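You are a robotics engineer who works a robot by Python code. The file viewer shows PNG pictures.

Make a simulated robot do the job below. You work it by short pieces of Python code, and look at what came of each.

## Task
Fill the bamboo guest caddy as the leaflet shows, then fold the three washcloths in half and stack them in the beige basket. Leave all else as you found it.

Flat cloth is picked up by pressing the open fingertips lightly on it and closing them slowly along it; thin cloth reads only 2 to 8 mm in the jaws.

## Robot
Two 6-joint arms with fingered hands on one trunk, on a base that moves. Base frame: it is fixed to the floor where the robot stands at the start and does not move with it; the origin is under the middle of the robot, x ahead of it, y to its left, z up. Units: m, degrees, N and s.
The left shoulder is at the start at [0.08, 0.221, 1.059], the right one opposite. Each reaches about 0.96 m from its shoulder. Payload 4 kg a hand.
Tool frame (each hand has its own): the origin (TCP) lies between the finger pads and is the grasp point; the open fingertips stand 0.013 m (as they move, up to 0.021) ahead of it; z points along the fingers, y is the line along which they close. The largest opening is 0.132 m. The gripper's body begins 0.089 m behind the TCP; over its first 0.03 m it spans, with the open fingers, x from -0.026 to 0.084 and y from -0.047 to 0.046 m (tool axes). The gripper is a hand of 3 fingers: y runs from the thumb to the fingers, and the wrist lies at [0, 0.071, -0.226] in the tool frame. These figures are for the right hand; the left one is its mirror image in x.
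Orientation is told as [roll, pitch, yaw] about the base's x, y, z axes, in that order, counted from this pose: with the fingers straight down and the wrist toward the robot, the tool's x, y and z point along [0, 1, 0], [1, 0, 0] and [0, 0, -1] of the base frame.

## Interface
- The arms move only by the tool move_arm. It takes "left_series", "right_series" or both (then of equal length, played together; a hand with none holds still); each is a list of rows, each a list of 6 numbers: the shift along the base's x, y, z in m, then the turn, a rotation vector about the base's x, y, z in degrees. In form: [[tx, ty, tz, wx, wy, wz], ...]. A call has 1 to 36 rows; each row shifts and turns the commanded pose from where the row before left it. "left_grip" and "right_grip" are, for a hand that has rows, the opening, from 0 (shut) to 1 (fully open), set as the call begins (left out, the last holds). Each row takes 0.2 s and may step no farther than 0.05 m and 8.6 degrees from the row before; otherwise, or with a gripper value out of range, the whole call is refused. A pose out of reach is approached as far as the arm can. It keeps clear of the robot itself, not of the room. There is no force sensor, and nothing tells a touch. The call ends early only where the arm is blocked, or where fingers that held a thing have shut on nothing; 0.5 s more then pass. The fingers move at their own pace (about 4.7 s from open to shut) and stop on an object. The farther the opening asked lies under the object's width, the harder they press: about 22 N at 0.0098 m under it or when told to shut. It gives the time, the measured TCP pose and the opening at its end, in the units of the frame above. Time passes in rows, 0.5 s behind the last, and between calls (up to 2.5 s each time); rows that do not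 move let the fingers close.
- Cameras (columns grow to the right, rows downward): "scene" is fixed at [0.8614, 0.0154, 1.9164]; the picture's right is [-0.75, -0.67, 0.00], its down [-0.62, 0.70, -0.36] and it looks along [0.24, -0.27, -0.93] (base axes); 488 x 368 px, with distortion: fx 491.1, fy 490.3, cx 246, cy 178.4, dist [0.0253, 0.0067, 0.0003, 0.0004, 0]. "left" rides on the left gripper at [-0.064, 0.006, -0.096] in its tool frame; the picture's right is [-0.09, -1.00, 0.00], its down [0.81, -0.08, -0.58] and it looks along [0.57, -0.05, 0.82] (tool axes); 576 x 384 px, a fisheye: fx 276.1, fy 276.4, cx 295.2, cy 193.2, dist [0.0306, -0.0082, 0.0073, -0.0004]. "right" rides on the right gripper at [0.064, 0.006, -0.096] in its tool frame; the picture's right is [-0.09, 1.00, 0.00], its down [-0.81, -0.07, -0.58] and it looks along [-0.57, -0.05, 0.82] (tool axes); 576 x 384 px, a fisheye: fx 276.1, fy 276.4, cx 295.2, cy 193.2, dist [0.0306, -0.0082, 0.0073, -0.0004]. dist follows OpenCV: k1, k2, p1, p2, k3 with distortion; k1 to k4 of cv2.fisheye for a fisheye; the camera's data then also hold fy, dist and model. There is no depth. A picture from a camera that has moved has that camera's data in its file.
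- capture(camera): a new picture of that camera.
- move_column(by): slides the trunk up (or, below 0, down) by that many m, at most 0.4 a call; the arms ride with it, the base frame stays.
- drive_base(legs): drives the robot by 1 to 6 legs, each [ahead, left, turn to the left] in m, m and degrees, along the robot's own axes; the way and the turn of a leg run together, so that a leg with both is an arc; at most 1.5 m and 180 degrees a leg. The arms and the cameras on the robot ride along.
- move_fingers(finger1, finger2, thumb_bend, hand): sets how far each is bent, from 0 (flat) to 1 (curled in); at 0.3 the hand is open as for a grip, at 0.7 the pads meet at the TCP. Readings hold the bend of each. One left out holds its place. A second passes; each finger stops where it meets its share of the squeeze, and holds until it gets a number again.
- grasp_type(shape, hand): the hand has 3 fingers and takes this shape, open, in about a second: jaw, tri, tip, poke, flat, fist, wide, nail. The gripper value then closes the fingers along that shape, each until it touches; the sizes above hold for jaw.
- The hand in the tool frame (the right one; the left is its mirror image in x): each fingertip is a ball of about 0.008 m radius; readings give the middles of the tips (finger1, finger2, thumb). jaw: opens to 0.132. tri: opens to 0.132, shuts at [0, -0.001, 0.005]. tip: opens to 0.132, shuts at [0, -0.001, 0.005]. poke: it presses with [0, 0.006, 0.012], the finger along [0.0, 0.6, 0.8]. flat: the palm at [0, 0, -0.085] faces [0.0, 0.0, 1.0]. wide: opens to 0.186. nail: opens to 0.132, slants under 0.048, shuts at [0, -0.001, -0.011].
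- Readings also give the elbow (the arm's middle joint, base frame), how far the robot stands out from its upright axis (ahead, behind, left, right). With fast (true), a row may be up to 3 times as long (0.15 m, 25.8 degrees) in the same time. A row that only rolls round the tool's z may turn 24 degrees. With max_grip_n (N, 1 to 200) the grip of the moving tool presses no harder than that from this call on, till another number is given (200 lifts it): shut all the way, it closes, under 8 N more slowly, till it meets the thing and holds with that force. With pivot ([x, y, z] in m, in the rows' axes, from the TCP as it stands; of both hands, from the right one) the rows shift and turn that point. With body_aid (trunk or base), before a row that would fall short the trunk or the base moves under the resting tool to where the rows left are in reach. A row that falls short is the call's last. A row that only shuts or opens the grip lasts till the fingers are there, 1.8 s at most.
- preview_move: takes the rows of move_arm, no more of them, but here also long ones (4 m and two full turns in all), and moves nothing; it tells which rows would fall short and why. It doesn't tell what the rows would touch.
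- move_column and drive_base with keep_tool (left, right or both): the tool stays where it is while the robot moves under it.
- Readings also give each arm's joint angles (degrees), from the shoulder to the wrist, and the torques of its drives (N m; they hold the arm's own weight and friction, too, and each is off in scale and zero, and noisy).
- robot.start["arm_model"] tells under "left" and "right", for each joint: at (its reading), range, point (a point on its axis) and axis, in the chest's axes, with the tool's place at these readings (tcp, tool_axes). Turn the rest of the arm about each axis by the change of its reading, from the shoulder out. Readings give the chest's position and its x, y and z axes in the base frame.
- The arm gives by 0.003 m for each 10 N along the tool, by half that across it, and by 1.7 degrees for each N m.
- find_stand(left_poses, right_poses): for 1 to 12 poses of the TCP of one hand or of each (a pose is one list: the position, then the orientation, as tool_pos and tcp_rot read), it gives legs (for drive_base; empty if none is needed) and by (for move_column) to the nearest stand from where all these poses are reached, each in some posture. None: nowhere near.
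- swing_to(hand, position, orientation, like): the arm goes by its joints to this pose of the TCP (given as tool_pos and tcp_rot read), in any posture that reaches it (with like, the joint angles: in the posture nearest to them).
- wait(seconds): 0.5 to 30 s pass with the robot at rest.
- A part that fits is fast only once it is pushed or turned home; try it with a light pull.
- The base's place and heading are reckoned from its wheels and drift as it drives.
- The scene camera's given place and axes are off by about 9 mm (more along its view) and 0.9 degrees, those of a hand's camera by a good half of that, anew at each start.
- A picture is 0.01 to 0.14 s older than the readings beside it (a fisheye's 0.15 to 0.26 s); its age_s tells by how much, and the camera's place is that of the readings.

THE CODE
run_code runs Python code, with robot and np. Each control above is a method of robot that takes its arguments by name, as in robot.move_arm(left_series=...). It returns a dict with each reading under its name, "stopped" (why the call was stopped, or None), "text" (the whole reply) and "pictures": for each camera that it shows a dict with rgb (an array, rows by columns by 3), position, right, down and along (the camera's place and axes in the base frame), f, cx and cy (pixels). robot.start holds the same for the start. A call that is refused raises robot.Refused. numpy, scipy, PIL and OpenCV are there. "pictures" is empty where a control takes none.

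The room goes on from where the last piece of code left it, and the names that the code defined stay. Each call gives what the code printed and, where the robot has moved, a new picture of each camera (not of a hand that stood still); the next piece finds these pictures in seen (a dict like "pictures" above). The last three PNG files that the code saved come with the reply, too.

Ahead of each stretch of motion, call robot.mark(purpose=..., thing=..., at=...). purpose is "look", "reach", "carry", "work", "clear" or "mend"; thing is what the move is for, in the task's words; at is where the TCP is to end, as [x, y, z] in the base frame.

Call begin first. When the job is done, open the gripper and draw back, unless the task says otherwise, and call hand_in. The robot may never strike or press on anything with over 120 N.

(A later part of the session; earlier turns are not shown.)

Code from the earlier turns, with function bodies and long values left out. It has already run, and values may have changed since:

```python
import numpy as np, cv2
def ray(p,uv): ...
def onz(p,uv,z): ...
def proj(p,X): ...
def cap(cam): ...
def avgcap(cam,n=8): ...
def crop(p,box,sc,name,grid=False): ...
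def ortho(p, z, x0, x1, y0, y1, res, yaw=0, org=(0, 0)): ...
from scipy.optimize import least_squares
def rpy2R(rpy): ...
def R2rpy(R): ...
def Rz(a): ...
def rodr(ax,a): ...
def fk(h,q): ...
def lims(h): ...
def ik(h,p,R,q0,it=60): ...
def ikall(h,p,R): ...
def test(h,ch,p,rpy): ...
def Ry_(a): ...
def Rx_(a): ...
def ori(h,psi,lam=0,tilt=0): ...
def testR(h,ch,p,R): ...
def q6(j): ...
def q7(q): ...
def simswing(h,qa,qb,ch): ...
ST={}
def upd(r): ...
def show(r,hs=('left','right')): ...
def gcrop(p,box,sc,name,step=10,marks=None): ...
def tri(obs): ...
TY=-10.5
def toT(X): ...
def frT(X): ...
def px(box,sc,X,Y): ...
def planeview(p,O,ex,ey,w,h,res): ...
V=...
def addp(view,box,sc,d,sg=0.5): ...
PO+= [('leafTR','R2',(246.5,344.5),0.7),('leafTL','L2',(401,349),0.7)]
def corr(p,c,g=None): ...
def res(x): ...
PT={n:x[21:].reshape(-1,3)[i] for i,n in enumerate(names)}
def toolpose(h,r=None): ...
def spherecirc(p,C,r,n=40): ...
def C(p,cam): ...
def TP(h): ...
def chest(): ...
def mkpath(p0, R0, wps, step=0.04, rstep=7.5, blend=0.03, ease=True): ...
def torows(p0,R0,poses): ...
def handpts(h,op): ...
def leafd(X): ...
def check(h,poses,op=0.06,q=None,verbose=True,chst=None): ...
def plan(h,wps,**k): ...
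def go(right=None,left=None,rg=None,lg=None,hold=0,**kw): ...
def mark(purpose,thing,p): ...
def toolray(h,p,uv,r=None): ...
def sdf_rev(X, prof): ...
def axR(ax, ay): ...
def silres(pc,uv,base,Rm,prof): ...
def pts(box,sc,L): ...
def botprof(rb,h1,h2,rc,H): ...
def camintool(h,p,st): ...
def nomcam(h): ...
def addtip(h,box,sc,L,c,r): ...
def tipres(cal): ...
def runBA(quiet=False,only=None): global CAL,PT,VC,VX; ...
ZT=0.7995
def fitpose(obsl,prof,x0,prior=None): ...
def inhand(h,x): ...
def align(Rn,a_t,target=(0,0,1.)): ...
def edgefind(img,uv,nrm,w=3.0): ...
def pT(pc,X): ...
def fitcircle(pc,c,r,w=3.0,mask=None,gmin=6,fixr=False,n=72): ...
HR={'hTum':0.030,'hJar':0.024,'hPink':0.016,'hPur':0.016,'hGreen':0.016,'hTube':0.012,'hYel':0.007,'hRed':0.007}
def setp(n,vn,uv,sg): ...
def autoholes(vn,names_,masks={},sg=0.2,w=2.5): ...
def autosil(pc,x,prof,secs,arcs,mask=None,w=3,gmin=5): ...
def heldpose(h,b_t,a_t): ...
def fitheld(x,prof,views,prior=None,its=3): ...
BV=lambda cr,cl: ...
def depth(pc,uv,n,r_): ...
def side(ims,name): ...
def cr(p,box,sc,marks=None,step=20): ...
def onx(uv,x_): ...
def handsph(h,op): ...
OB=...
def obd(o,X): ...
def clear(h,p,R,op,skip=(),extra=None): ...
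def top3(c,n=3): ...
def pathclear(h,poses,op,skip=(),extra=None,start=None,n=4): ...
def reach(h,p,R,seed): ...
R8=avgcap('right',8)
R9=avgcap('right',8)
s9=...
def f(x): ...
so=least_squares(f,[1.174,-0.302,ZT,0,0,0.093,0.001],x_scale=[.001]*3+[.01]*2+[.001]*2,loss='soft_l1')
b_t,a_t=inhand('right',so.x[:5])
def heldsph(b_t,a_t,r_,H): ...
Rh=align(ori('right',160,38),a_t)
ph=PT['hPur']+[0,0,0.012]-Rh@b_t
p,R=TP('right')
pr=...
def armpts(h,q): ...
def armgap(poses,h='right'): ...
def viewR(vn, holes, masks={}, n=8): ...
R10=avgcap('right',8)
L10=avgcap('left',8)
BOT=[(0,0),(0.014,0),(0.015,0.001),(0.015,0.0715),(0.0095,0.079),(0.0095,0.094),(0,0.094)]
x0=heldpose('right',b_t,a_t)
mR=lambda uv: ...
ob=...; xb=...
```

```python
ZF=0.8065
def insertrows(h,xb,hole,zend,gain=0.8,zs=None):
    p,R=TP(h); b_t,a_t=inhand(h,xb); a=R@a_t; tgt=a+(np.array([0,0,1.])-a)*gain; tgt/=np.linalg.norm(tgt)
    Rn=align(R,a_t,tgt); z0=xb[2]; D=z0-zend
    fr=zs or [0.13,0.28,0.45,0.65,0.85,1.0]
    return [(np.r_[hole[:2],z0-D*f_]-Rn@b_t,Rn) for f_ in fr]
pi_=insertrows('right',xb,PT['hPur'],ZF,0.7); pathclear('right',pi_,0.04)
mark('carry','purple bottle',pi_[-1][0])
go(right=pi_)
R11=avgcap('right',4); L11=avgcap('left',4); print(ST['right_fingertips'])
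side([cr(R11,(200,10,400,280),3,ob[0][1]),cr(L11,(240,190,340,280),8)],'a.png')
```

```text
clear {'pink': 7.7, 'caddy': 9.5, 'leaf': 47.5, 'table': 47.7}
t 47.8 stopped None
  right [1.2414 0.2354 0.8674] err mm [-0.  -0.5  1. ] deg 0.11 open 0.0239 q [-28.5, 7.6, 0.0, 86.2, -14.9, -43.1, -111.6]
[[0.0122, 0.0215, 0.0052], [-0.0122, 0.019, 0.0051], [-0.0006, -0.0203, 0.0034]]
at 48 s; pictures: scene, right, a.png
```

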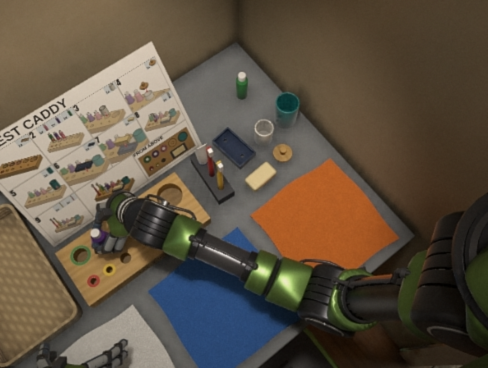

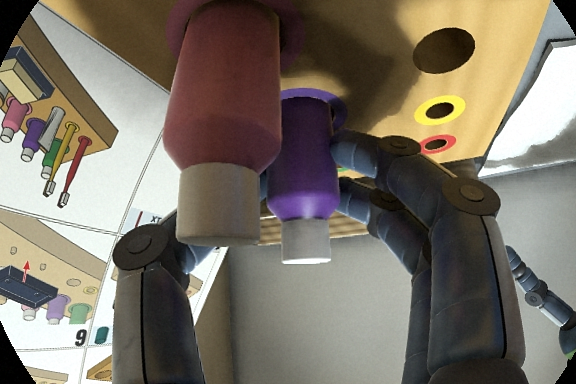

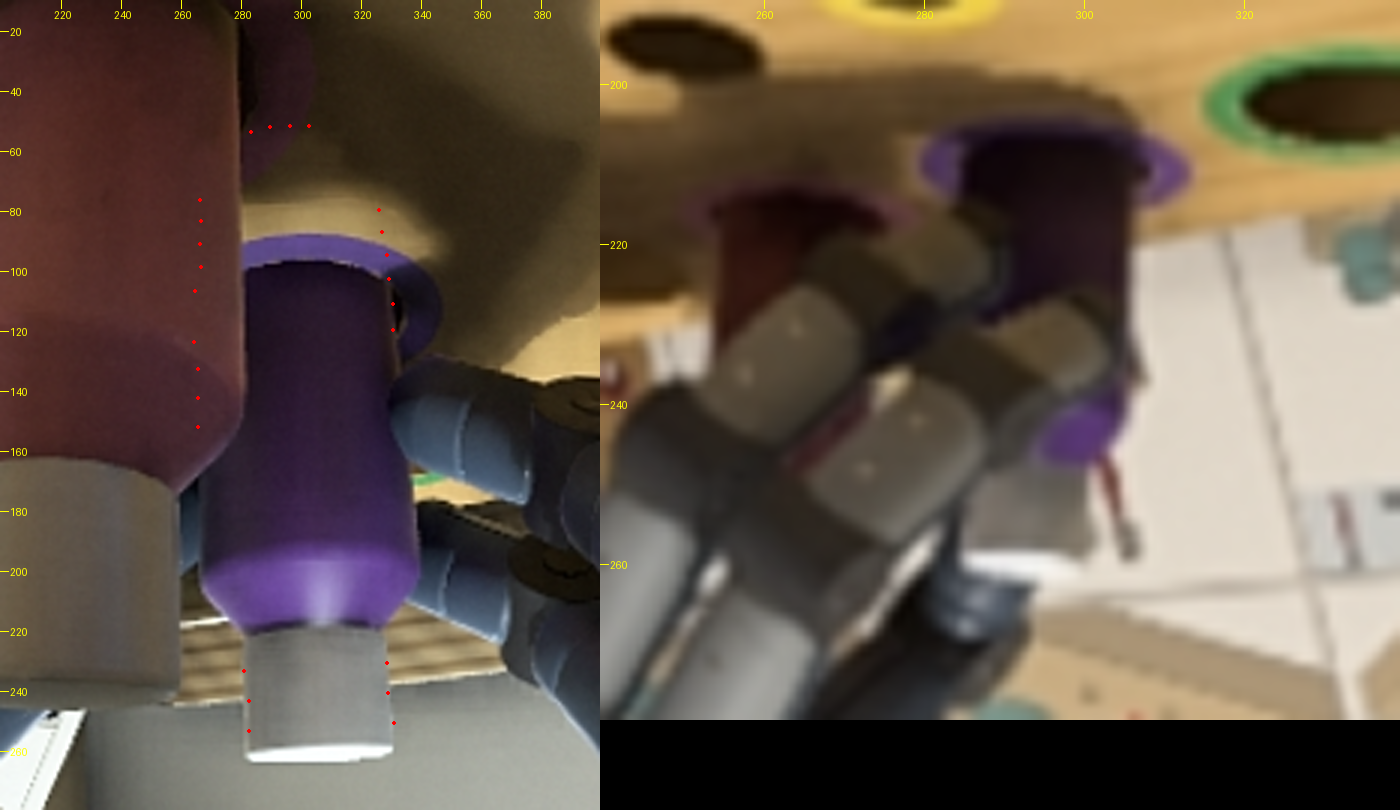

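```python
OB['purple']=('cyl',1.2423,0.2379,0.015,0.901); OB['pink']=('cyl',1.2418,0.1841,0.015,0.901)
Rg=ori('right',112,0); pg=np.array([1.3631,-0.255,0.857])-Rg@np.array([0,0.002,0.005]); pre=pg+[0,0,0.055]
p,R=TP('right')
pr=plan('right',[(p+[0,0,0.065],R),((1.265,0.09,1.015),ori('right',138,16)),((1.31,-0.13,1.01),ori('right',118,5)),(pre+[-0.005,0.01,0.04],Rg),(pre,Rg)],step=0.048,rstep=8,blend=0.04)
check('right',pr,0.044); w=pathclear('right',pr,0.044); print(reach('right',pg,Rg,[10,40,50,-35,-60,-110]))
assert min(w.values())>0.003
mark('clear','purple bottle',p)
go(right=[],rg=0.33,hold=1)
mark('reach','green bottle',pre)
go(right=pr)
R12=avgcap('right',8)
xq,ob=fitheld(np.r_[1.3631,-0.255,ZT,0,0],BOT,[(C(R12,'right'),[(0.015,0.004,0.066,14),(0.0095,0.082,0.09,4)],[(0.014,0),(0.0095,0.094)],None)],prior=lambda x:np.r_[(x[2]-ZT)/0.0005,x[3:]/0.001])
side([cr(R12,(200,40,400,240),5,ob[0][1])],'a.png'); print(ST['right_fingertips'])
```

```text
right 16 rows {'err': 0.0, 'marg': 22.618, 'wallR': 0.013, 'wallL': 0.266, 'leaf': 0.054, 'dq': 10.689, 'elbz': 1.021, 'mj': (9, 4)} q [  11.   38.   56.  -34.  -73. -119.] elb [ 1.   -0.12  1.16] wr [ 1.34 -0.19  1.14]
  clear {'purple': 7.0, 'pink': 9.9, 'caddy': 14.5, 'wallR': 15.5}
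(array([  11.,   39.,   44.,  -37.,  -64., -113.]), np.float64(0.0), 42)
t 48.9 stopped None
  right [1.2408 0.2356 0.8665]  open 0.0435 q [-28.5, 7.6, 0.0, 86.1, -15.0, -43.0, -111.4]
t 53.4 stopped None
  right [ 1.3647 -0.2561  0.9168] err mm [ 0.9  0.8 -0.2] deg 0.20 open 0.0439 q [11.2, 36.8, 0.0, 58.2, -34.0, -73.2, -119.5]
pose [ 1.363  -0.2537  0.7986 -0.0001 -0.0002] sd [0.0001 0.0001 0.     0.0004 0.0004] res 0.39 2.07
pose [ 1.3629 -0.2537  0.7987 -0.0001 -0.0003] sd [0.0002 0.0001 0.0003 0.0004 0.0004] res 0.35 1.94
pose [ 1.3627 -0.2537  0.799  -0.0001 -0.0002] sd [0.0002 0.0001 0.0003 0.0004 0.0004] res 0.3 1.05
[[0.0119, 0.0298, 0.0051], [-0.0123, 0.0294, 0.0049], [0.0002, -0.0306, 0.0043]]
at 53 s; pictures: scene, right, a.png
```

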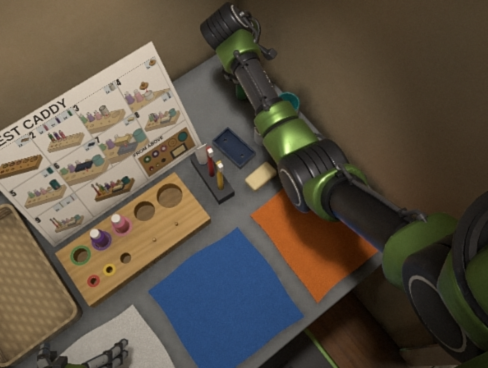

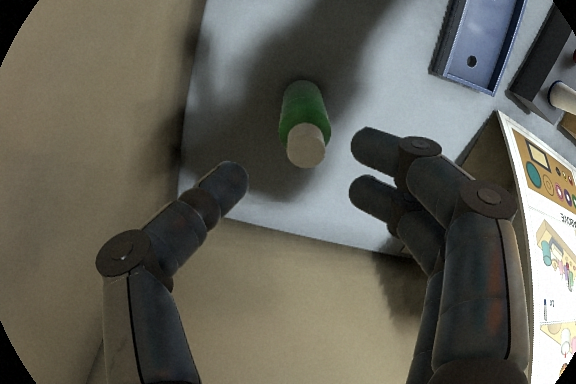

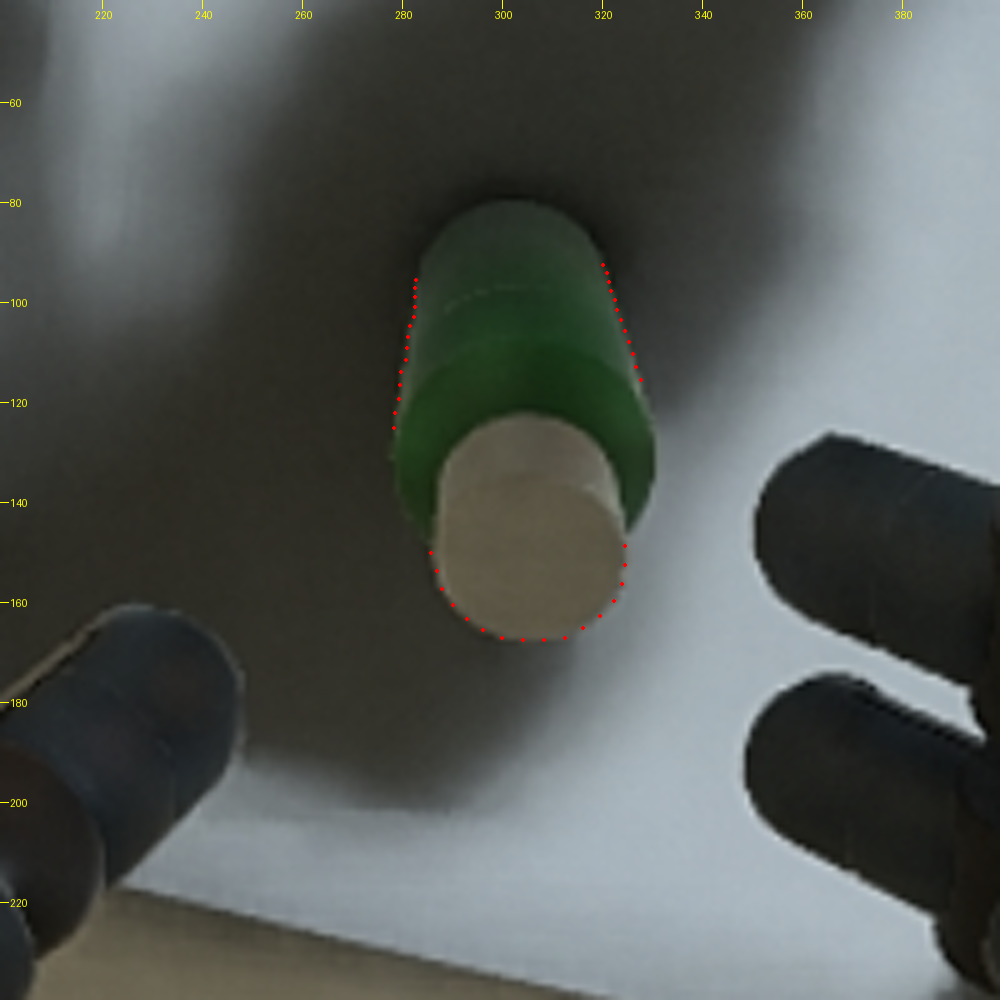

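```python
pg=np.array([1.3627,-0.2537,0.857])-Rg@np.array([0,0.0015,0.005])
mark('reach','green bottle',pg)
go(right=plan('right',[(pg+[0,0,0.035],Rg),(pg,Rg)],step=0.022))
go(right=[],rg=0.0,hold=1,max_grip_n=10); print(ST['right_fingertips'])
R13=avgcap('right',8)
mR=lambda uv:(uv[:,1]<128)|(uv[:,1]>222)|((uv[:,0]<290)&((uv[:,1]<156)|(uv[:,1]>202)))
xq,ob=fitheld(np.r_[1.3627,-0.2537,ZT,0,0],BOT,[(C(R13,'right'),[(0.015,0.004,0.066,14),(0.0095,0.082,0.09,4)],[(0.014,0),(0.0095,0.094)],mR)],prior=lambda x:np.r_[(x[2]-ZT)/0.0005])
side([cr(R13,(220,80,400,290),5,ob[0][1])],'a.png')
b_t,a_t=inhand('right',xq); print(b_t,a_t)
```

```text
t 54.9 stopped None
  right [ 1.3625 -0.2552  0.8622] err mm [-0.7 -0.1  0.2] deg 0.20 open 0.0439 q [11.2, 37.9, 0.0, 47.0, -36.1, -65.3, -113.4]
t 56.5 stopped None
  right [ 1.3631 -0.255   0.8621]  open 0.0224 q [11.1, 38.0, 0.0, 46.9, -36.2, -65.2, -113.4]
[[0.0126, 0.019, 0.0063], [-0.0129, 0.0193, 0.0044], [-0.0004, -0.0182, 0.0043]]
pose [ 1.3631 -0.2545  0.7987 -0.0159  0.0107] sd [0.     0.0001 0.0002 0.002  0.0013] res 0.3 1.57
pose [ 1.3636 -0.2544  0.7986 -0.02    0.0079] sd [0.0001 0.0001 0.0002 0.0019 0.0011] res 0.29 1.7
pose [ 1.3636 -0.2544  0.7987 -0.0216  0.0081] sd [0.0002 0.0001 0.0001 0.0014 0.0012] res 0.28 1.53
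[-0.0006  0.0001  0.0634] [ 0.0152  0.0191 -0.9997]
at 57 s; pictures: scene, right, a.png
```

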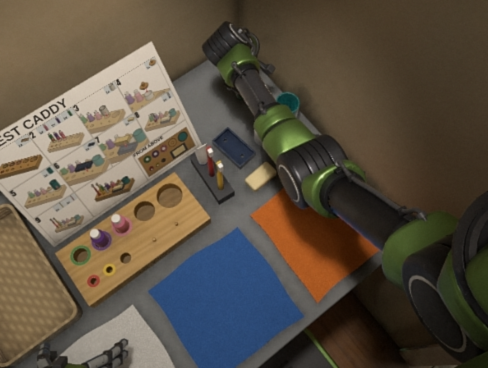

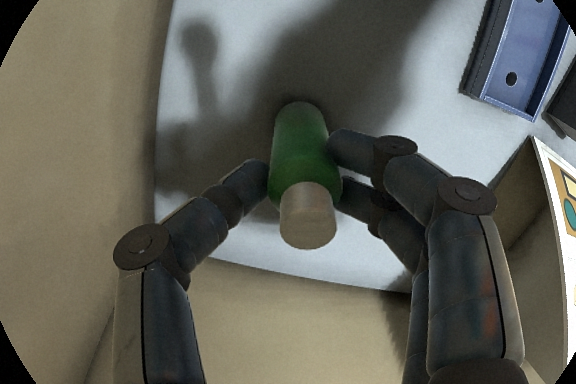

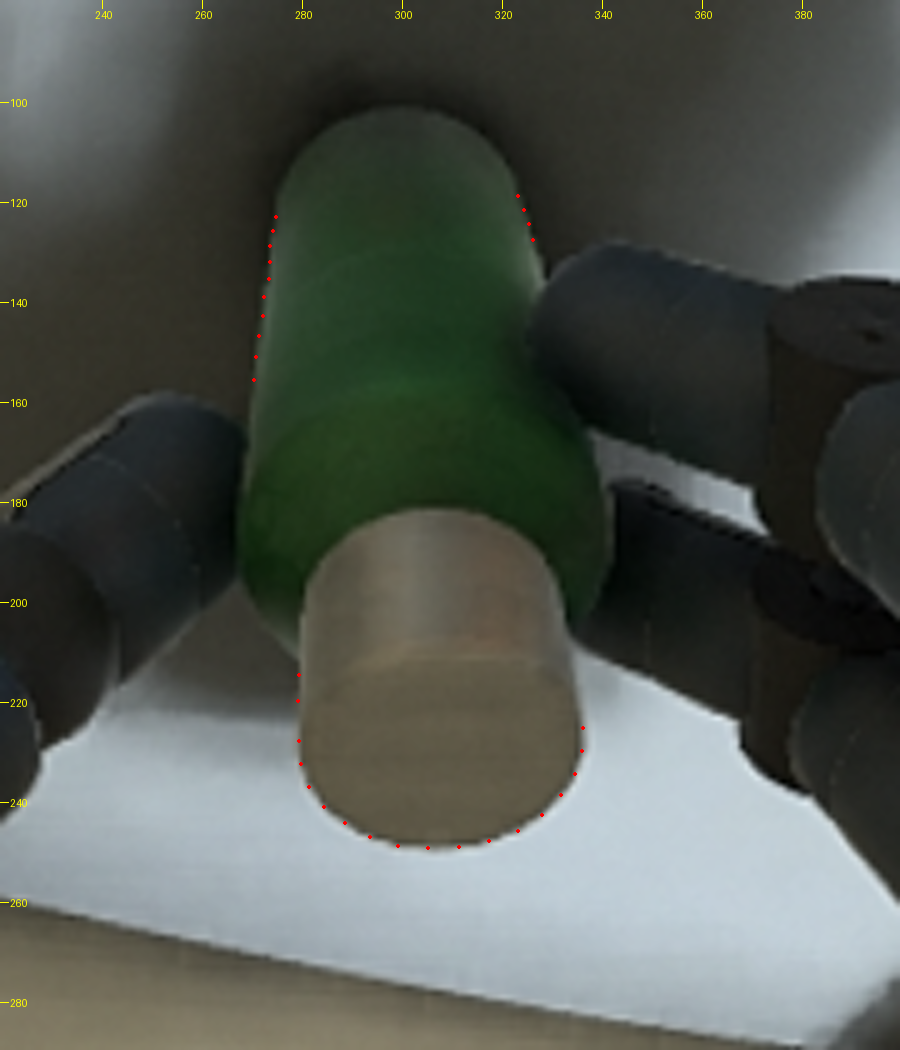

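```python
OB.pop('green')
Rh=align(ori('right',142,0),a_t); ph=PT['hGreen']+[0,0,0.012]-Rh@b_t
p,R=TP('right')
pr=plan('right',[(p+[0,0,0.05],R),((1.31,-0.15,1.005),ori('right',120,5)),((1.275,0.08,1.005),ori('right',135,5)),(ph+[0,-0.005,0.085],Rh),(ph,Rh)],step=0.048,blend=0.04)
check('right',pr,0.03); w=pathclear('right',pr[1:],0.025,(),heldsph(b_t,a_t,0.015,0.094),start=pr[0]); g=armgap(pr)
print(reach('right',ph-[0,0,0.045],Rh,[-42,40,45,-40,-80,-95]))
assert min(w.values())>0.003 and g>0.02
mark('carry','green bottle',ph-[0,0,0.044])
go(right=pr); print(ST['right_fingertips'])
R14=avgcap('right',8); L14=avgcap('left',8)
V['R14']=dict(p=R14,cam='right',grp=0)
side([cr(R14,(180,10,420,280),3),cr(L14,(290,180,380,290),7)],'a.png')
```

```text
right 17 rows {'err': 0.0, 'marg': 16.577, 'wallR': 0.015, 'wallL': 0.14, 'leaf': 0.073, 'dq': 13.934, 'elbz': 1.051, 'mj': (12, 4)} q [ -43.   38.   55.  -38.  -87. -100.] elb [0.94 0.1  1.16] wr [1.19 0.34 1.14]
  clear {'caddy': 6.3, 'table': 18.0, 'wallR': 18.1, 'purple': 20.2}
  gap to other arm 0.12
(array([-42.,  40.,  45., -39., -80., -95.]), np.float64(0.0001), 35)
t 61.2 stopped None
  right [1.2442 0.2911 0.9139] err mm [ 0.  -0.4  0.6] deg 0.35 open 0.0219 q [-42.6, 37.6, 0.0, 56.3, -38.7, -87.9, -100.1]
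[[0.0119, 0.0195, 0.0052], [-0.0129, 0.0193, 0.0044], [-0.0003, -0.0201, 0.0037]]
at 61 s; pictures: scene, right, a.png
```

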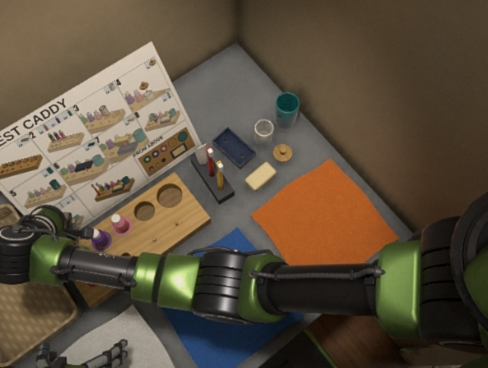

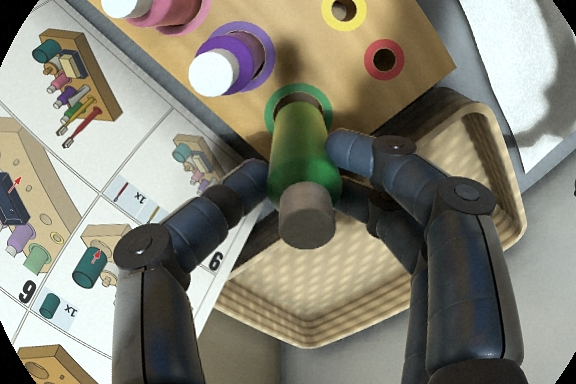

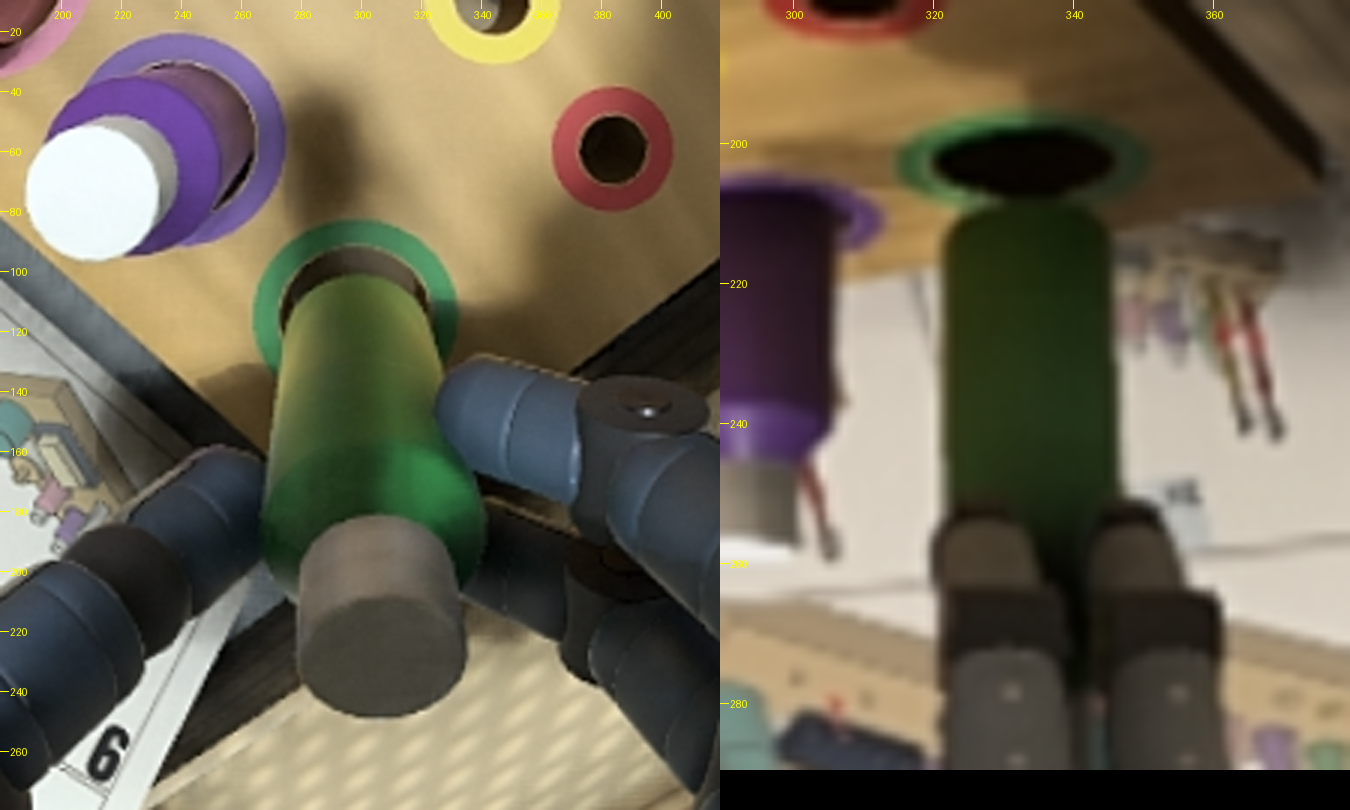

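```python
autoholes('R14',['hYel','hRed','hGreen'],{'hGreen':lambda uv:uv[:,1]<112},w=3)
print([a for a in PO if a[1]=='R14'])
runBA(only=['hG'])
x0=heldpose('right',b_t,a_t)
xb,ob=fitheld(x0,BOT,[(VC['R14'],[(0.015,0.004,0.066,14),(0.0095,0.082,0.09,3)],[(0.014,0),(0.0095,0.094)],mR),(VC['L3']|{'rgb':L14['rgb']},[(0.015,0.005,0.045,10)],[(0.014,0)],None)])
print('offset mm',((xb[:3]-PT['hGreen'])*1000).round(1),'tilt deg',np.degrees(xb[3:]).round(1))
side([cr(R14,(240,70,360,270),4,ob[0][1]),cr(L14,(300,190,370,270),10,ob[1][1])],'a.png')
```

```text
[('hYel', 'R14', (np.float64(343.7031730062468), np.float64(8.801139585486396)), 0.2), ('hRed', 'R14', (np.float64(384.0703018670648), np.float64(59.50463850411836)), 0.2), ('hGreen', 'R14', (np.float64(298.03881089909544), np.float64(115.99083156629308)), 0.2)]
rms 0.53
{'left': array([-0.0003,  0.003 , -0.0015,  0.0786, -0.0553,  0.1611]), 'right': array([-0.0022,  0.0015,  0.0028, -0.6609,  0.3053, -0.3749]), 'scene': array([ 0.0052, -0.0076,  0.001 , -0.2596,  1.1549,  0.0815])}
sd [0.0007 0.0005 0.0007 0.1065 0.1387 0.1182 0.0005 0.0005 0.0007 0.1205 0.1215 0.0993] [0.0007 0.0005 0.0006]
tips [-0.3239  0.6631] [-1.1 -0.4  0.1  0.4 -0.9 -0.9 -0.7 -0.5  0.9  1.3  1.1  0.6 -0.6 -0.3 -0.   0.2  0.2  0.3 -0.  -0.5  0.1  0.1  0.3 -0.5 -0.5 -0.6 -0.6  0.1 -0.3 -0.7  1.1
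  1.   0.8]
hGreen [1.2425 0.2916 0.8381]
pose [1.2423 0.2914 0.8505 0.0094 0.0125] sd [0.0001 0.0001 0.0001 0.0014 0.0015] res 0.48 2.22
pose [1.2422 0.2914 0.8506 0.0091 0.0113] sd [0.     0.0001 0.0001 0.0013 0.0017] res 0.45 1.35
pose [1.2423 0.2915 0.8507 0.0072 0.0093] sd [0.     0.0001 0.0001 0.0013 0.0018] res 0.44 1.41
offset mm [-0.3 -0.1 12.5] tilt deg [0.4 0.5]
at 61 s; pictures: a.png
```

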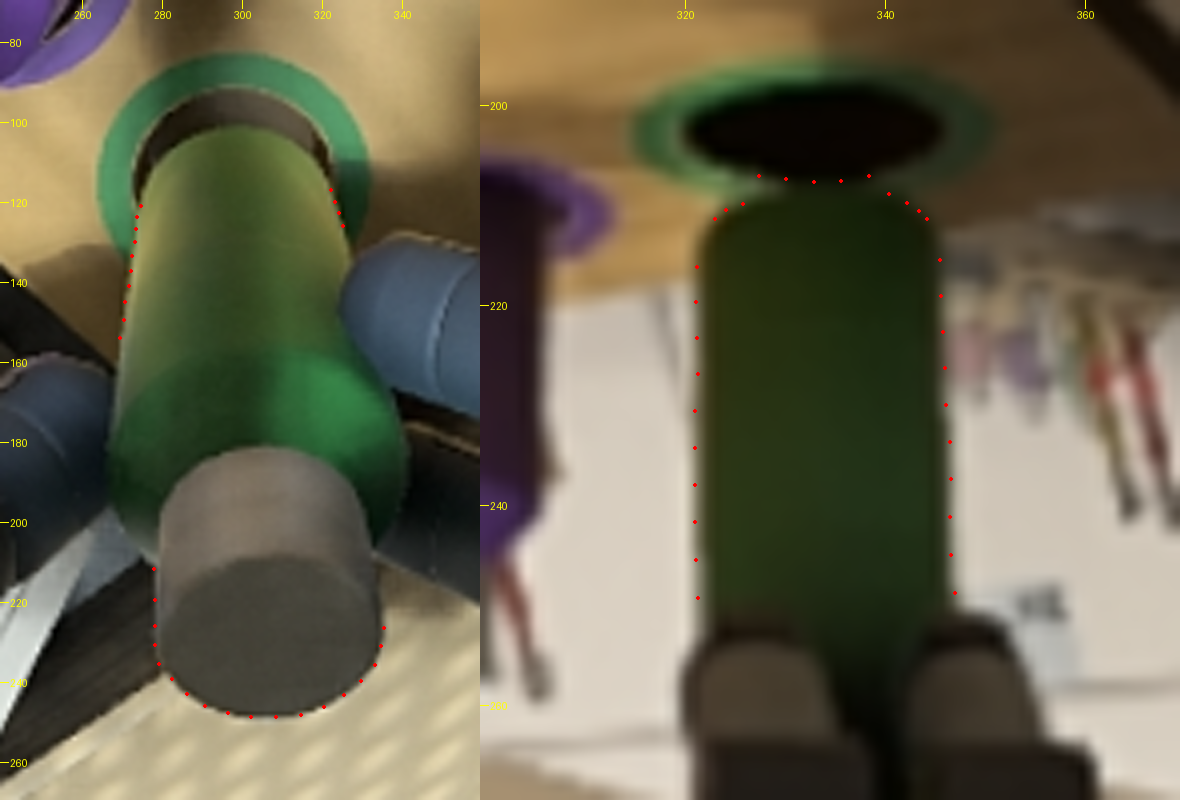

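```python
pi_=insertrows('right',xb,PT['hGreen'],ZF,0.7); pathclear('right',pi_,0.04)
mark('carry','green bottle',pi_[-1][0])
go(right=pi_)
R15=avgcap('right',4); L15=avgcap('left',4); print(ST['right_fingertips'])
side([cr(R15,(200,60,400,280),3,ob[0][1]),cr(L15,(270,180,370,270),7)],'a.png')
OB['green']=('cyl',1.2425,0.2916,0.015,0.901)
for psi in(120,130,135,140):
    Rg=ori('right',psi,0); pg=np.array([1.2315,-0.2195,0.8445])-Rg@np.array([0,0.001,0.005]); print(psi,top3(clear('right',pg,Rg,0.062)),reach('right',pg,Rg,[10,20,80,-25,-70,-140]),reach('right',pg+[0,0,.06],Rg,[10,20,80,-25,-70,-140]))
for psi in(135,145,155,165):
    Rg=ori('right',psi,0); pg=np.r_[PT['hJar'][:2],0.8515]-Rg@np.array([0,0.001,0.005]); print(psi,top3(clear('right',pg,Rg,0.06)),reach('right',pg,Rg,[-20,20,80,-25,-70,-140]))
```

```text
clear {'caddy': 17.6, 'purple': 18.1, 'basket': 19.2, 'leaf': 51.0}
t 63.1 stopped None
  right [1.2444 0.2905 0.87  ] err mm [ 0.3 -0.2  0.3] deg 0.17 open 0.022 q [-42.5, 38.5, 0.0, 47.5, -39.1, -81.4, -95.0]
[[0.0119, 0.0195, 0.0052], [-0.0129, 0.0193, 0.0044], [-0.0003, -0.0201, 0.0037]]
120 {'tum': -2.4, 'jar': 8.8, 'dish': 19.0} (array([  11.,   12.,   85.,  -31.,  -71., -128.]), np.float64(0.0001), 44) (array([  11.,   13.,   94.,  -30.,  -80., -133.]), np.float64(0.0001), 35)
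130 {'tum': 5.6, 'jar': 8.8, 'dish': 19.3} (array([  12.,   10.,   87.,  -26.,  -66., -138.]), np.float64(0.0001), 34) (array([  12.,   11.,   96.,  -24.,  -75., -143.]), np.float64(0.0001), 29)
135 {'jar': 8.8, 'tum': 10.0, 'dish': 19.6} (array([  13.,   10.,   88.,  -22.,  -64., -144.]), np.float64(0.0001), 28) (array([  13.,   11.,   96.,  -21.,  -73., -148.]), np.float64(0.0001), 24)
140 {'jar': 8.8, 'tum': 14.5, 'dish': 20.0} (array([  13.,    9.,   88.,  -19.,  -62., -150.]), np.float64(0.0001), 22) (array([  13.,   10.,   97.,  -18.,  -72., -153.]), np.float64(0.0001), 19)
135 {'caddy': 4.8, 'pink': 6.7, 'leaf': 42.3} (array([ -29.,   20.,   75.,  -38.,  -84., -105.]), np.float64(0.0001), 31)
145 {'caddy': 4.8, 'pink': 14.7, 'leaf': 38.5} (array([ -29.,   18.,   77.,  -36.,  -78., -114.]), np.float64(0.0), 37)
155 {'caddy': 4.8, 'pink': 21.5, 'leaf': 35.5} (array([ -28.,   16.,   80.,  -32.,  -73., -124.]), np.float64(0.0001), 42)
165 {'caddy': 4.8, 'pink': 28.3, 'leaf': 33.4} (array([ -27.,   15.,   82.,  -27.,  -68., -134.]), np.float64(0.0001), 38)
at 63 s; pictures: scene, right, a.png
```

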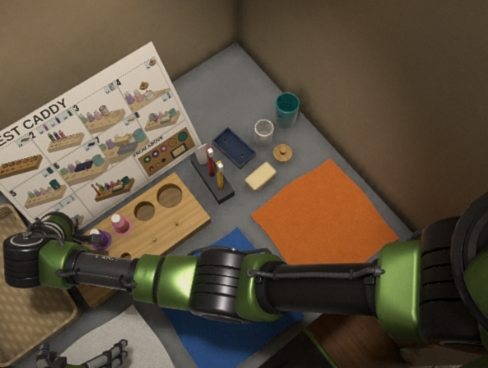

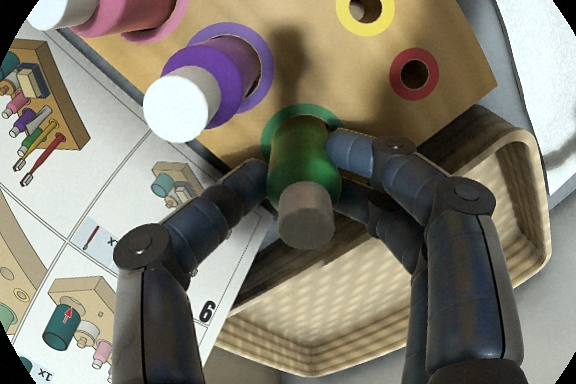

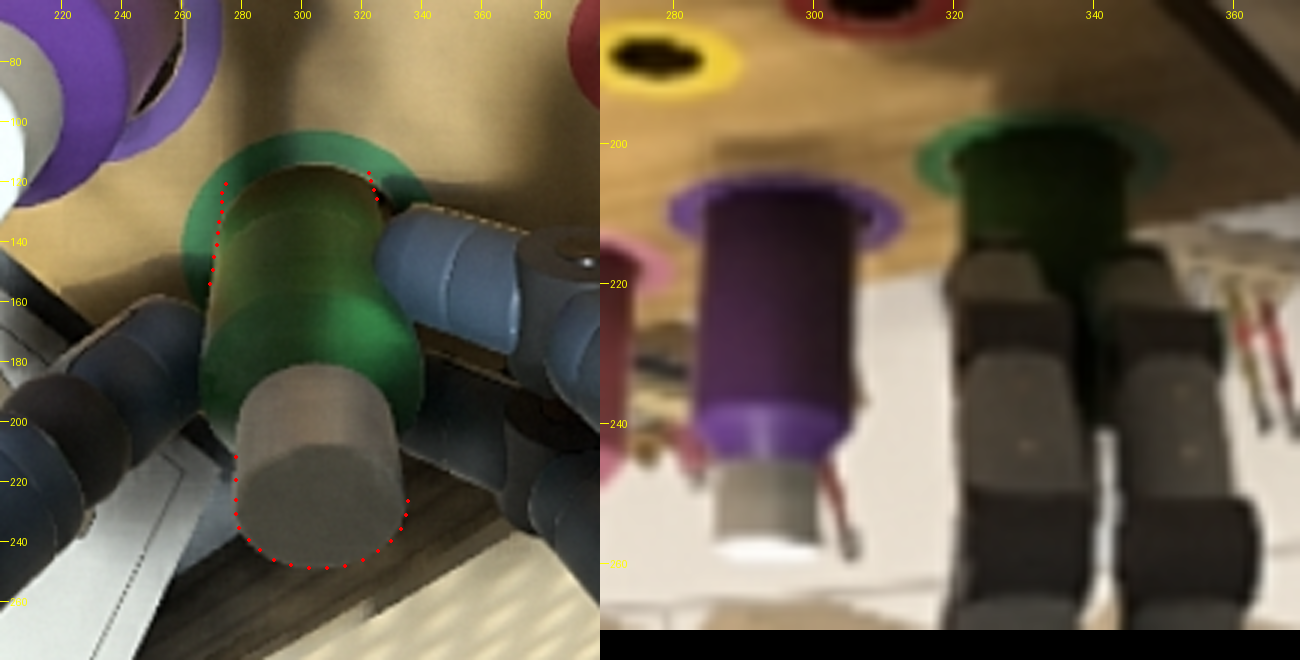

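```python
Rg=ori('right',140,0); pg=np.array([1.2315,-0.2195,0.8455])-Rg@np.array([0,0.001,0.005]); pre=pg+[0,0,0.045]
p,R=TP('right')
pr=plan('right',[(p+[0,0,0.07],R),((1.25,0.07,1.015),ori('right',140,6)),((1.24,-0.14,1.015),ori('right',140,4)),(pre+[0,0.005,0.05],Rg),(pre,Rg)],step=0.048,rstep=8,blend=0.04)
check('right',pr,0.062); w=pathclear('right',pr,0.062)
assert min(w.values())>0.003
mark('clear','green bottle',p)
go(right=[],rg=0.30,hold=1)
mark('reach','jar',pre)
go(right=pr,rg=0.47)
R16=avgcap('right',8); c16=C(R16,'right')
for z in(0.855,0.856,0.857):
    c,rr,q,e=fitcircle(c16,[1.2315,-0.2195,z],0.023,w=3); print(c,rr,len(q),e)
side([cr(R16,(200,0,400,200),5,q)],'a.png'); print(ST['right_fingertips'])
```

```text
right 16 rows {'err': 0.0, 'marg': 18.115, 'wallR': 0.03, 'wallL': 0.141, 'leaf': 0.048, 'dq': 10.915, 'elbz': 1.059, 'mj': (13, 5)} q [  13.   10.   95.  -18.  -69. -152.] elb [ 0.85 -0.1   1.07] wr [ 1.18 -0.17  1.12]
  clear {'basket': 15.0, 'green': 15.2, 'purple': 19.0, 'tum': 20.7}
t 64.2 stopped None
  right [1.2438 0.2904 0.8697]  open 0.0393 q [-42.6, 38.3, 0.0, 47.7, -39.1, -81.4, -95.0]
t 68.7 stopped None
  right [ 1.2328 -0.2202  0.8957] err mm [ 0.5 -0.1  0.2] deg 0.32 open 0.0612 q [13.2, 9.8, 0.0, 95.8, -17.8, -69.4, -152.7]
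[ 1.2316 -0.2182  0.855 ] 0.021875487089369608 59 0.4450326703589522
[ 1.2319 -0.2183  0.856 ] 0.021764700943084248 55 0.4916207320810696
[ 1.2308 -0.217   0.857 ] 0.02308444239783651 67 0.1579619493777378
[[0.0115, 0.0386, 0.0056], [-0.0124, 0.0382, 0.0045], [0.0002, -0.0402, 0.0042]]
at 69 s; pictures: scene, right, a.png
```

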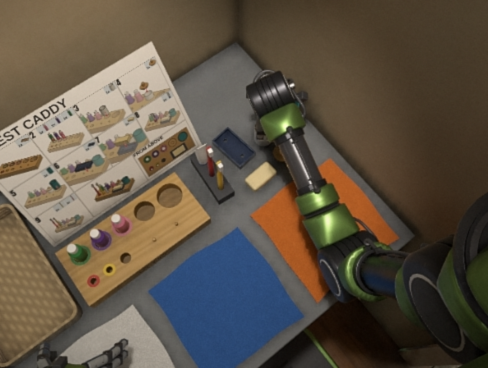

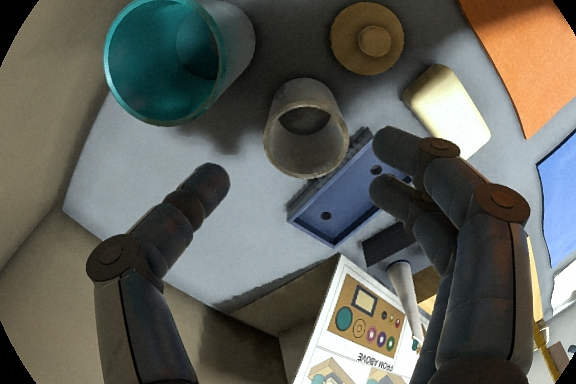

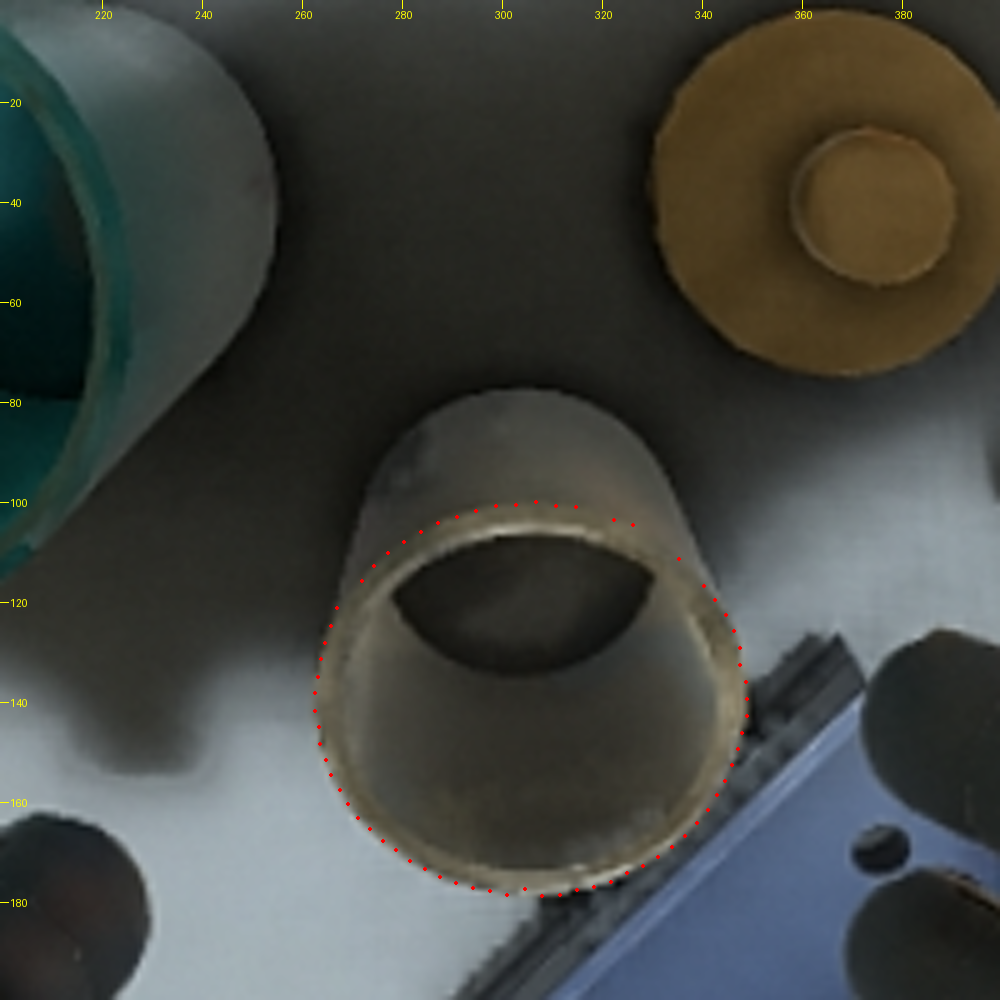

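```python
cyl=lambda r_,H:[(0,0),(r_,0),(r_,H),(0,H)]
def fitshape(views,x0,proff,secf,its=3):
    x=np.array(x0,float)
    for it in range(its):
        secs,arcs=secf(x); pose=np.r_[x[:2],ZT,0,0]
        ob=[(pc,autosil(pc,pose,proff(x),secs,arcs,m,w=[3.5,2,1.5][it],gmin=4)) for pc,m in views]; ob=[o for o in ob if len(o[1])]
        so=least_squares(lambda x:np.concatenate([silres(pc,uv,np.r_[x[:2],ZT],np.eye(3),proff(x)) for pc,uv in ob]),x,x_scale=0.001,loss='cauchy',f_scale=0.5); x=so.x
    print(x,'res',np.median(np.abs(so.fun)).round(2),len(so.fun)); return x,ob
c8,c9=C(R8,'right'),C(R9,'right')
sf=lambda x:([(x[2],0.004,x[3]-0.003,10)],[(x[2],0),(x[2],x[3])])
xj,obj=fitshape([(c16,None)],[1.2315,-0.218,0.023,0.056],lambda x:cyl(x[2],x[3]),sf)
xj2,_=fitshape([(c16,None),(c8,None),(c9,None),(VC['R4'],None)],[1.2315,-0.218,0.023,0.056],lambda x:cyl(x[2],x[3]),sf)
xt,obt=fitshape([(c16,None)],[1.2405,-0.298,0.029,0.081],lambda x:cyl(x[2],x[3]),sf)
xt2,_=fitshape([(c16,None),(c8,lambda uv:(uv[:,1]<125)&(uv[:,0]>335)),(VC['R4'],None),(VC['R3'],None)],[1.2405,-0.298,0.029,0.081],lambda x:cyl(x[2],x[3]),sf)
side([cr(R16,(90,0,500,190),3,np.vstack([obj[0][1],obt[0][1]]))],'a.png')
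side([cr(R9,(360,0,510,70),8)],'b.png')
print(toT(tri([(c16,px((200,0),5,879,207)),(VC['R2'],px((45,20),4,383,214)),(c9,(452.5,39))])[0]))
```

```text
[ 1.2311 -0.2166  0.0232  0.0569] res 0.13 50
[ 1.2311 -0.2188  0.0235  0.0572] res 0.53 110
[ 1.2397 -0.2956  0.0293  0.0815] res 0.19 35
[ 1.2407 -0.2968  0.0284  0.0817] res 0.25 77
[ 1.1659 -0.2285  0.8308]
at 69 s; pictures: a.png, b.png
```

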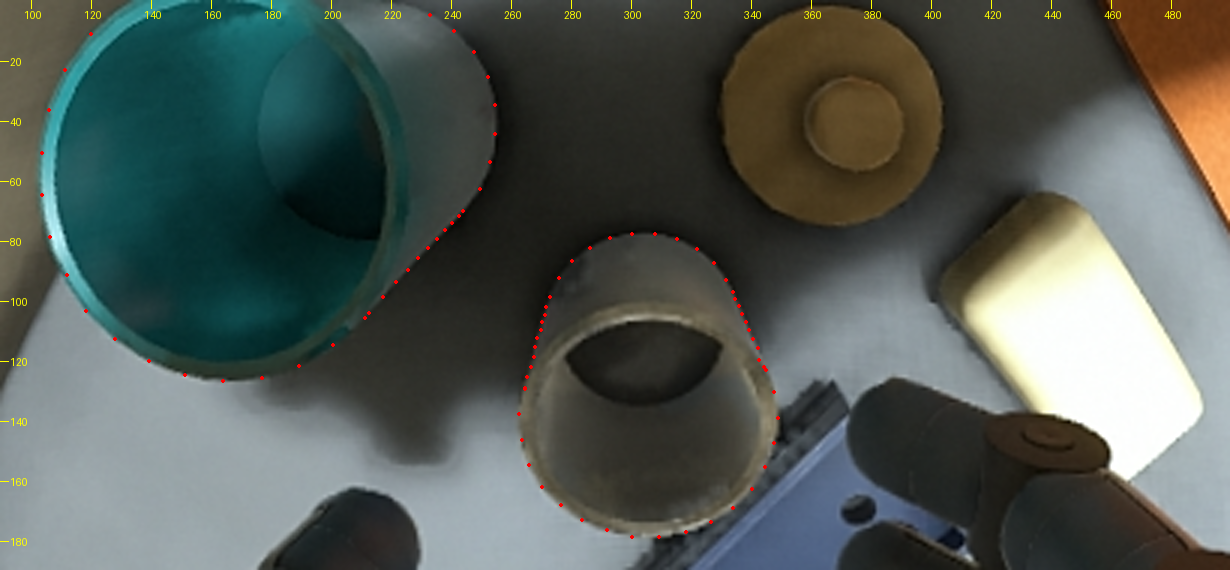

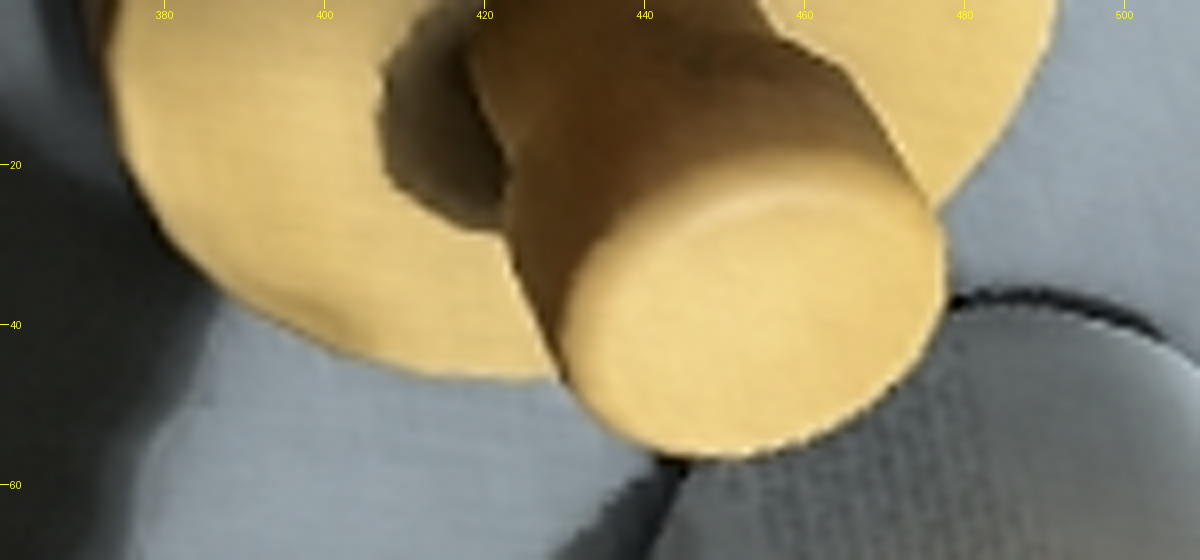

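```python
JAR=cyl(0.023,0.057)
pg=np.array([1.2311,-0.2168,0.8455])-Rg@np.array([0,0.001,0.005])
mark('reach','jar',pg)
go(right=plan('right',[(pg+[0,0,0.028],Rg),(pg,Rg)],step=0.02))
go(right=[],rg=0.0,hold=1,max_grip_n=10); print(ST['right_fingertips'])
R17=avgcap('right',8); c17=C(R17,'right')
mJ=lambda uv:(uv[:,1]<124)|(uv[:,1]>208)|((uv[:,0]<290)&(uv[:,1]<154))
xq,ob=fitheld(np.r_[1.2311,-0.2168,ZT,0,0],JAR,[(c17,[(0.023,0.004,0.05,10)],[(0.023,0),(0.023,0.057)],mJ)],prior=lambda x:np.r_[(x[2]-ZT)/0.0005,x[3:]/0.02])
side([cr(R17,(200,70,410,270),5,ob[0][1])],'a.png')
b_t,a_t=inhand('right',xq); print(b_t,a_t)
```

```text
t 70.0 stopped None
  right [ 1.2324 -0.2169  0.8503] err mm [ 0.5  0.6 -0.2] deg 0.20 open 0.0612 q [12.7, 9.0, 0.0, 89.2, -19.5, -62.8, -149.2]
t 71.7 stopped None
  right [ 1.2318 -0.2173  0.8503]  open 0.0393 q [12.8, 8.9, 0.0, 89.3, -19.4, -62.8, -149.3]
[[0.0119, 0.0275, 0.0052], [-0.0121, 0.0267, 0.0038], [-0.0001, -0.0281, 0.0044]]
pose [ 1.2305 -0.2178  0.7999 -0.0003  0.0096] sd [0.0001 0.0001 0.0002 0.     0.003 ] res 0.41 1.22
pose [ 1.2305 -0.2178  0.7997 -0.0015  0.007 ] sd [0.0001 0.0001 0.0002 0.0033 0.0028] res 0.37 1.6
pose [ 1.2306 -0.2178  0.7996 -0.002   0.0035] sd [0.0001 0.0001 0.0001 0.0029 0.0025] res 0.3 1.5
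[0.0012 0.0006 0.0507] [-0.0014  0.0038 -1.    ]
at 72 s; pictures: scene, right, a.png
```

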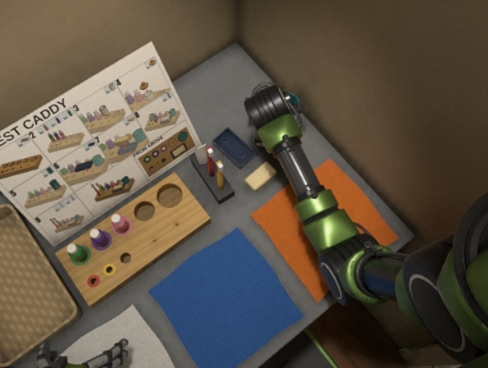

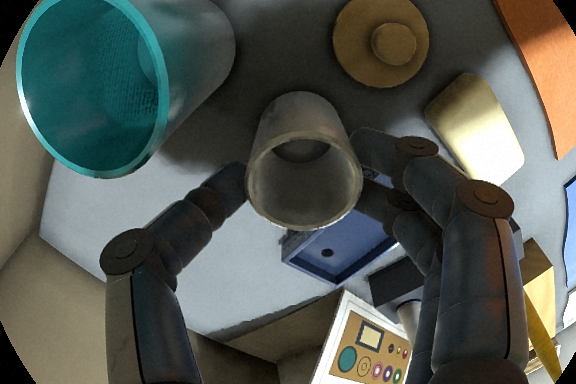

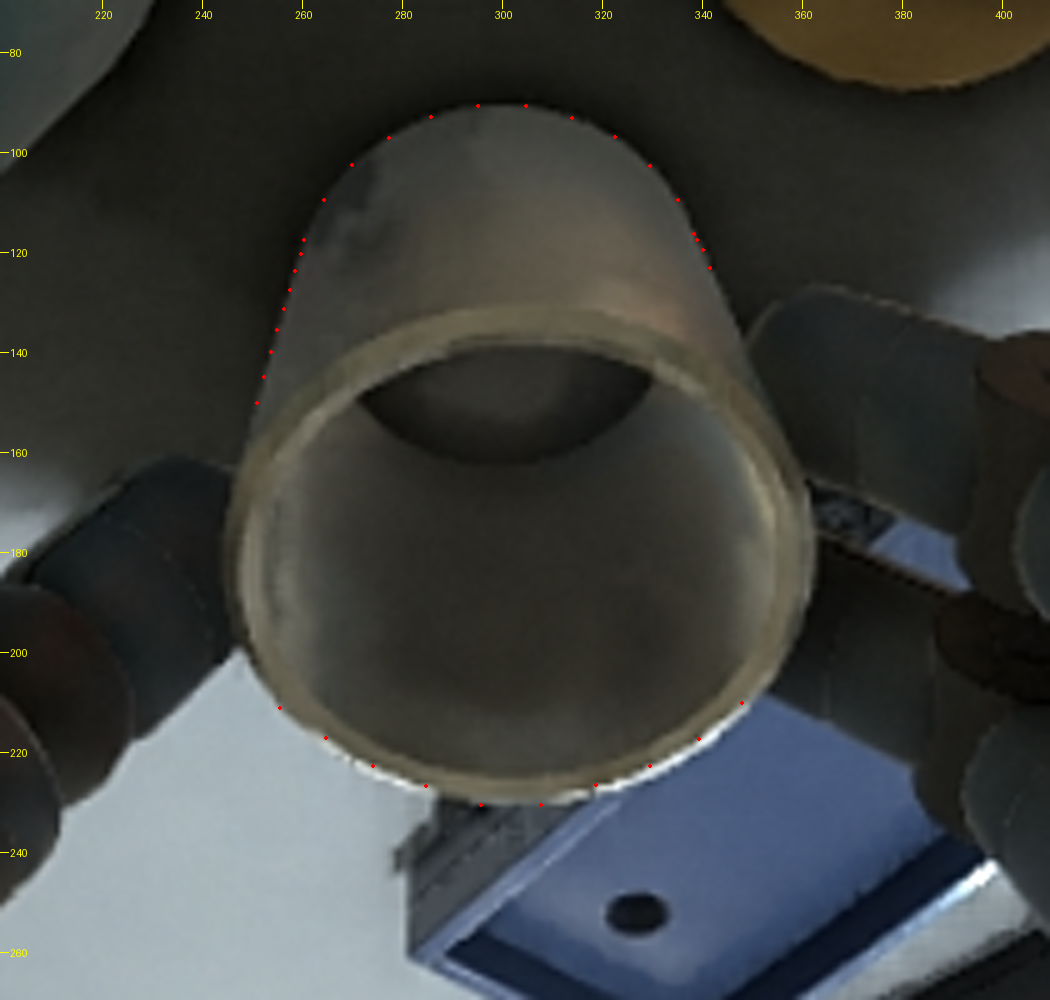

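```python
OB.pop('jar')
Rh=align(ori('right',150,0),a_t); ph=PT['hJar']+[0,0,0.012]-Rh@b_t
p,R=TP('right')
pr=plan('right',[(p+[0,0,0.06],R),((1.28,-0.15,1.015),ori('right',143,4)),((1.28,0.04,1.015),ori('right',148,4)),(ph+[0,-0.003,0.055],Rh),(ph,Rh)],step=0.048,blend=0.04)
check('right',pr,0.04); w=pathclear('right',pr[1:-2],0.04,(),heldsph(b_t,a_t,0.025,0.06),start=pr[0]); g=armgap(pr)
assert min(w.values())>0.003 and g>0.02
mark('carry','jar',ph-[0,0,0.044])
go(right=pr); print(ST['right_fingertips'])
R18=avgcap('right',8); L18=avgcap('left',8)
V['R18']=dict(p=R18,cam='right',grp=0)
side([cr(R18,(200,40,420,260),3),cr(L18,(195,195,285,285),7)],'a.png')
```

```text
right 14 rows {'err': 0.0, 'marg': 19.641, 'wallR': 0.033, 'wallL': 0.316, 'leaf': 0.064, 'dq': 5.504, 'elbz': 1.038, 'mj': (2, 5)} q [ -28.   18.   85.  -33.  -81. -123.] elb [ 0.88 -0.    1.09] wr [1.18 0.16 1.13]
  clear {'table': 13.8, 'tum': 21.3, 'dish': 22.3, 'lid': 23.2}
  gap to other arm 0.22
t 75.8 stopped None
  right [1.2419 0.1245 0.9008] err mm [-0.4 -0.1 -0.2] deg 0.23 open 0.0393 q [-28.3, 17.6, 0.0, 86.1, -33.4, -81.7, -123.1]
[[0.0119, 0.0275, 0.0052], [-0.0122, 0.0253, 0.0053], [-0.0001, -0.0281, 0.0044]]
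at 76 s; pictures: scene, right, a.png
```

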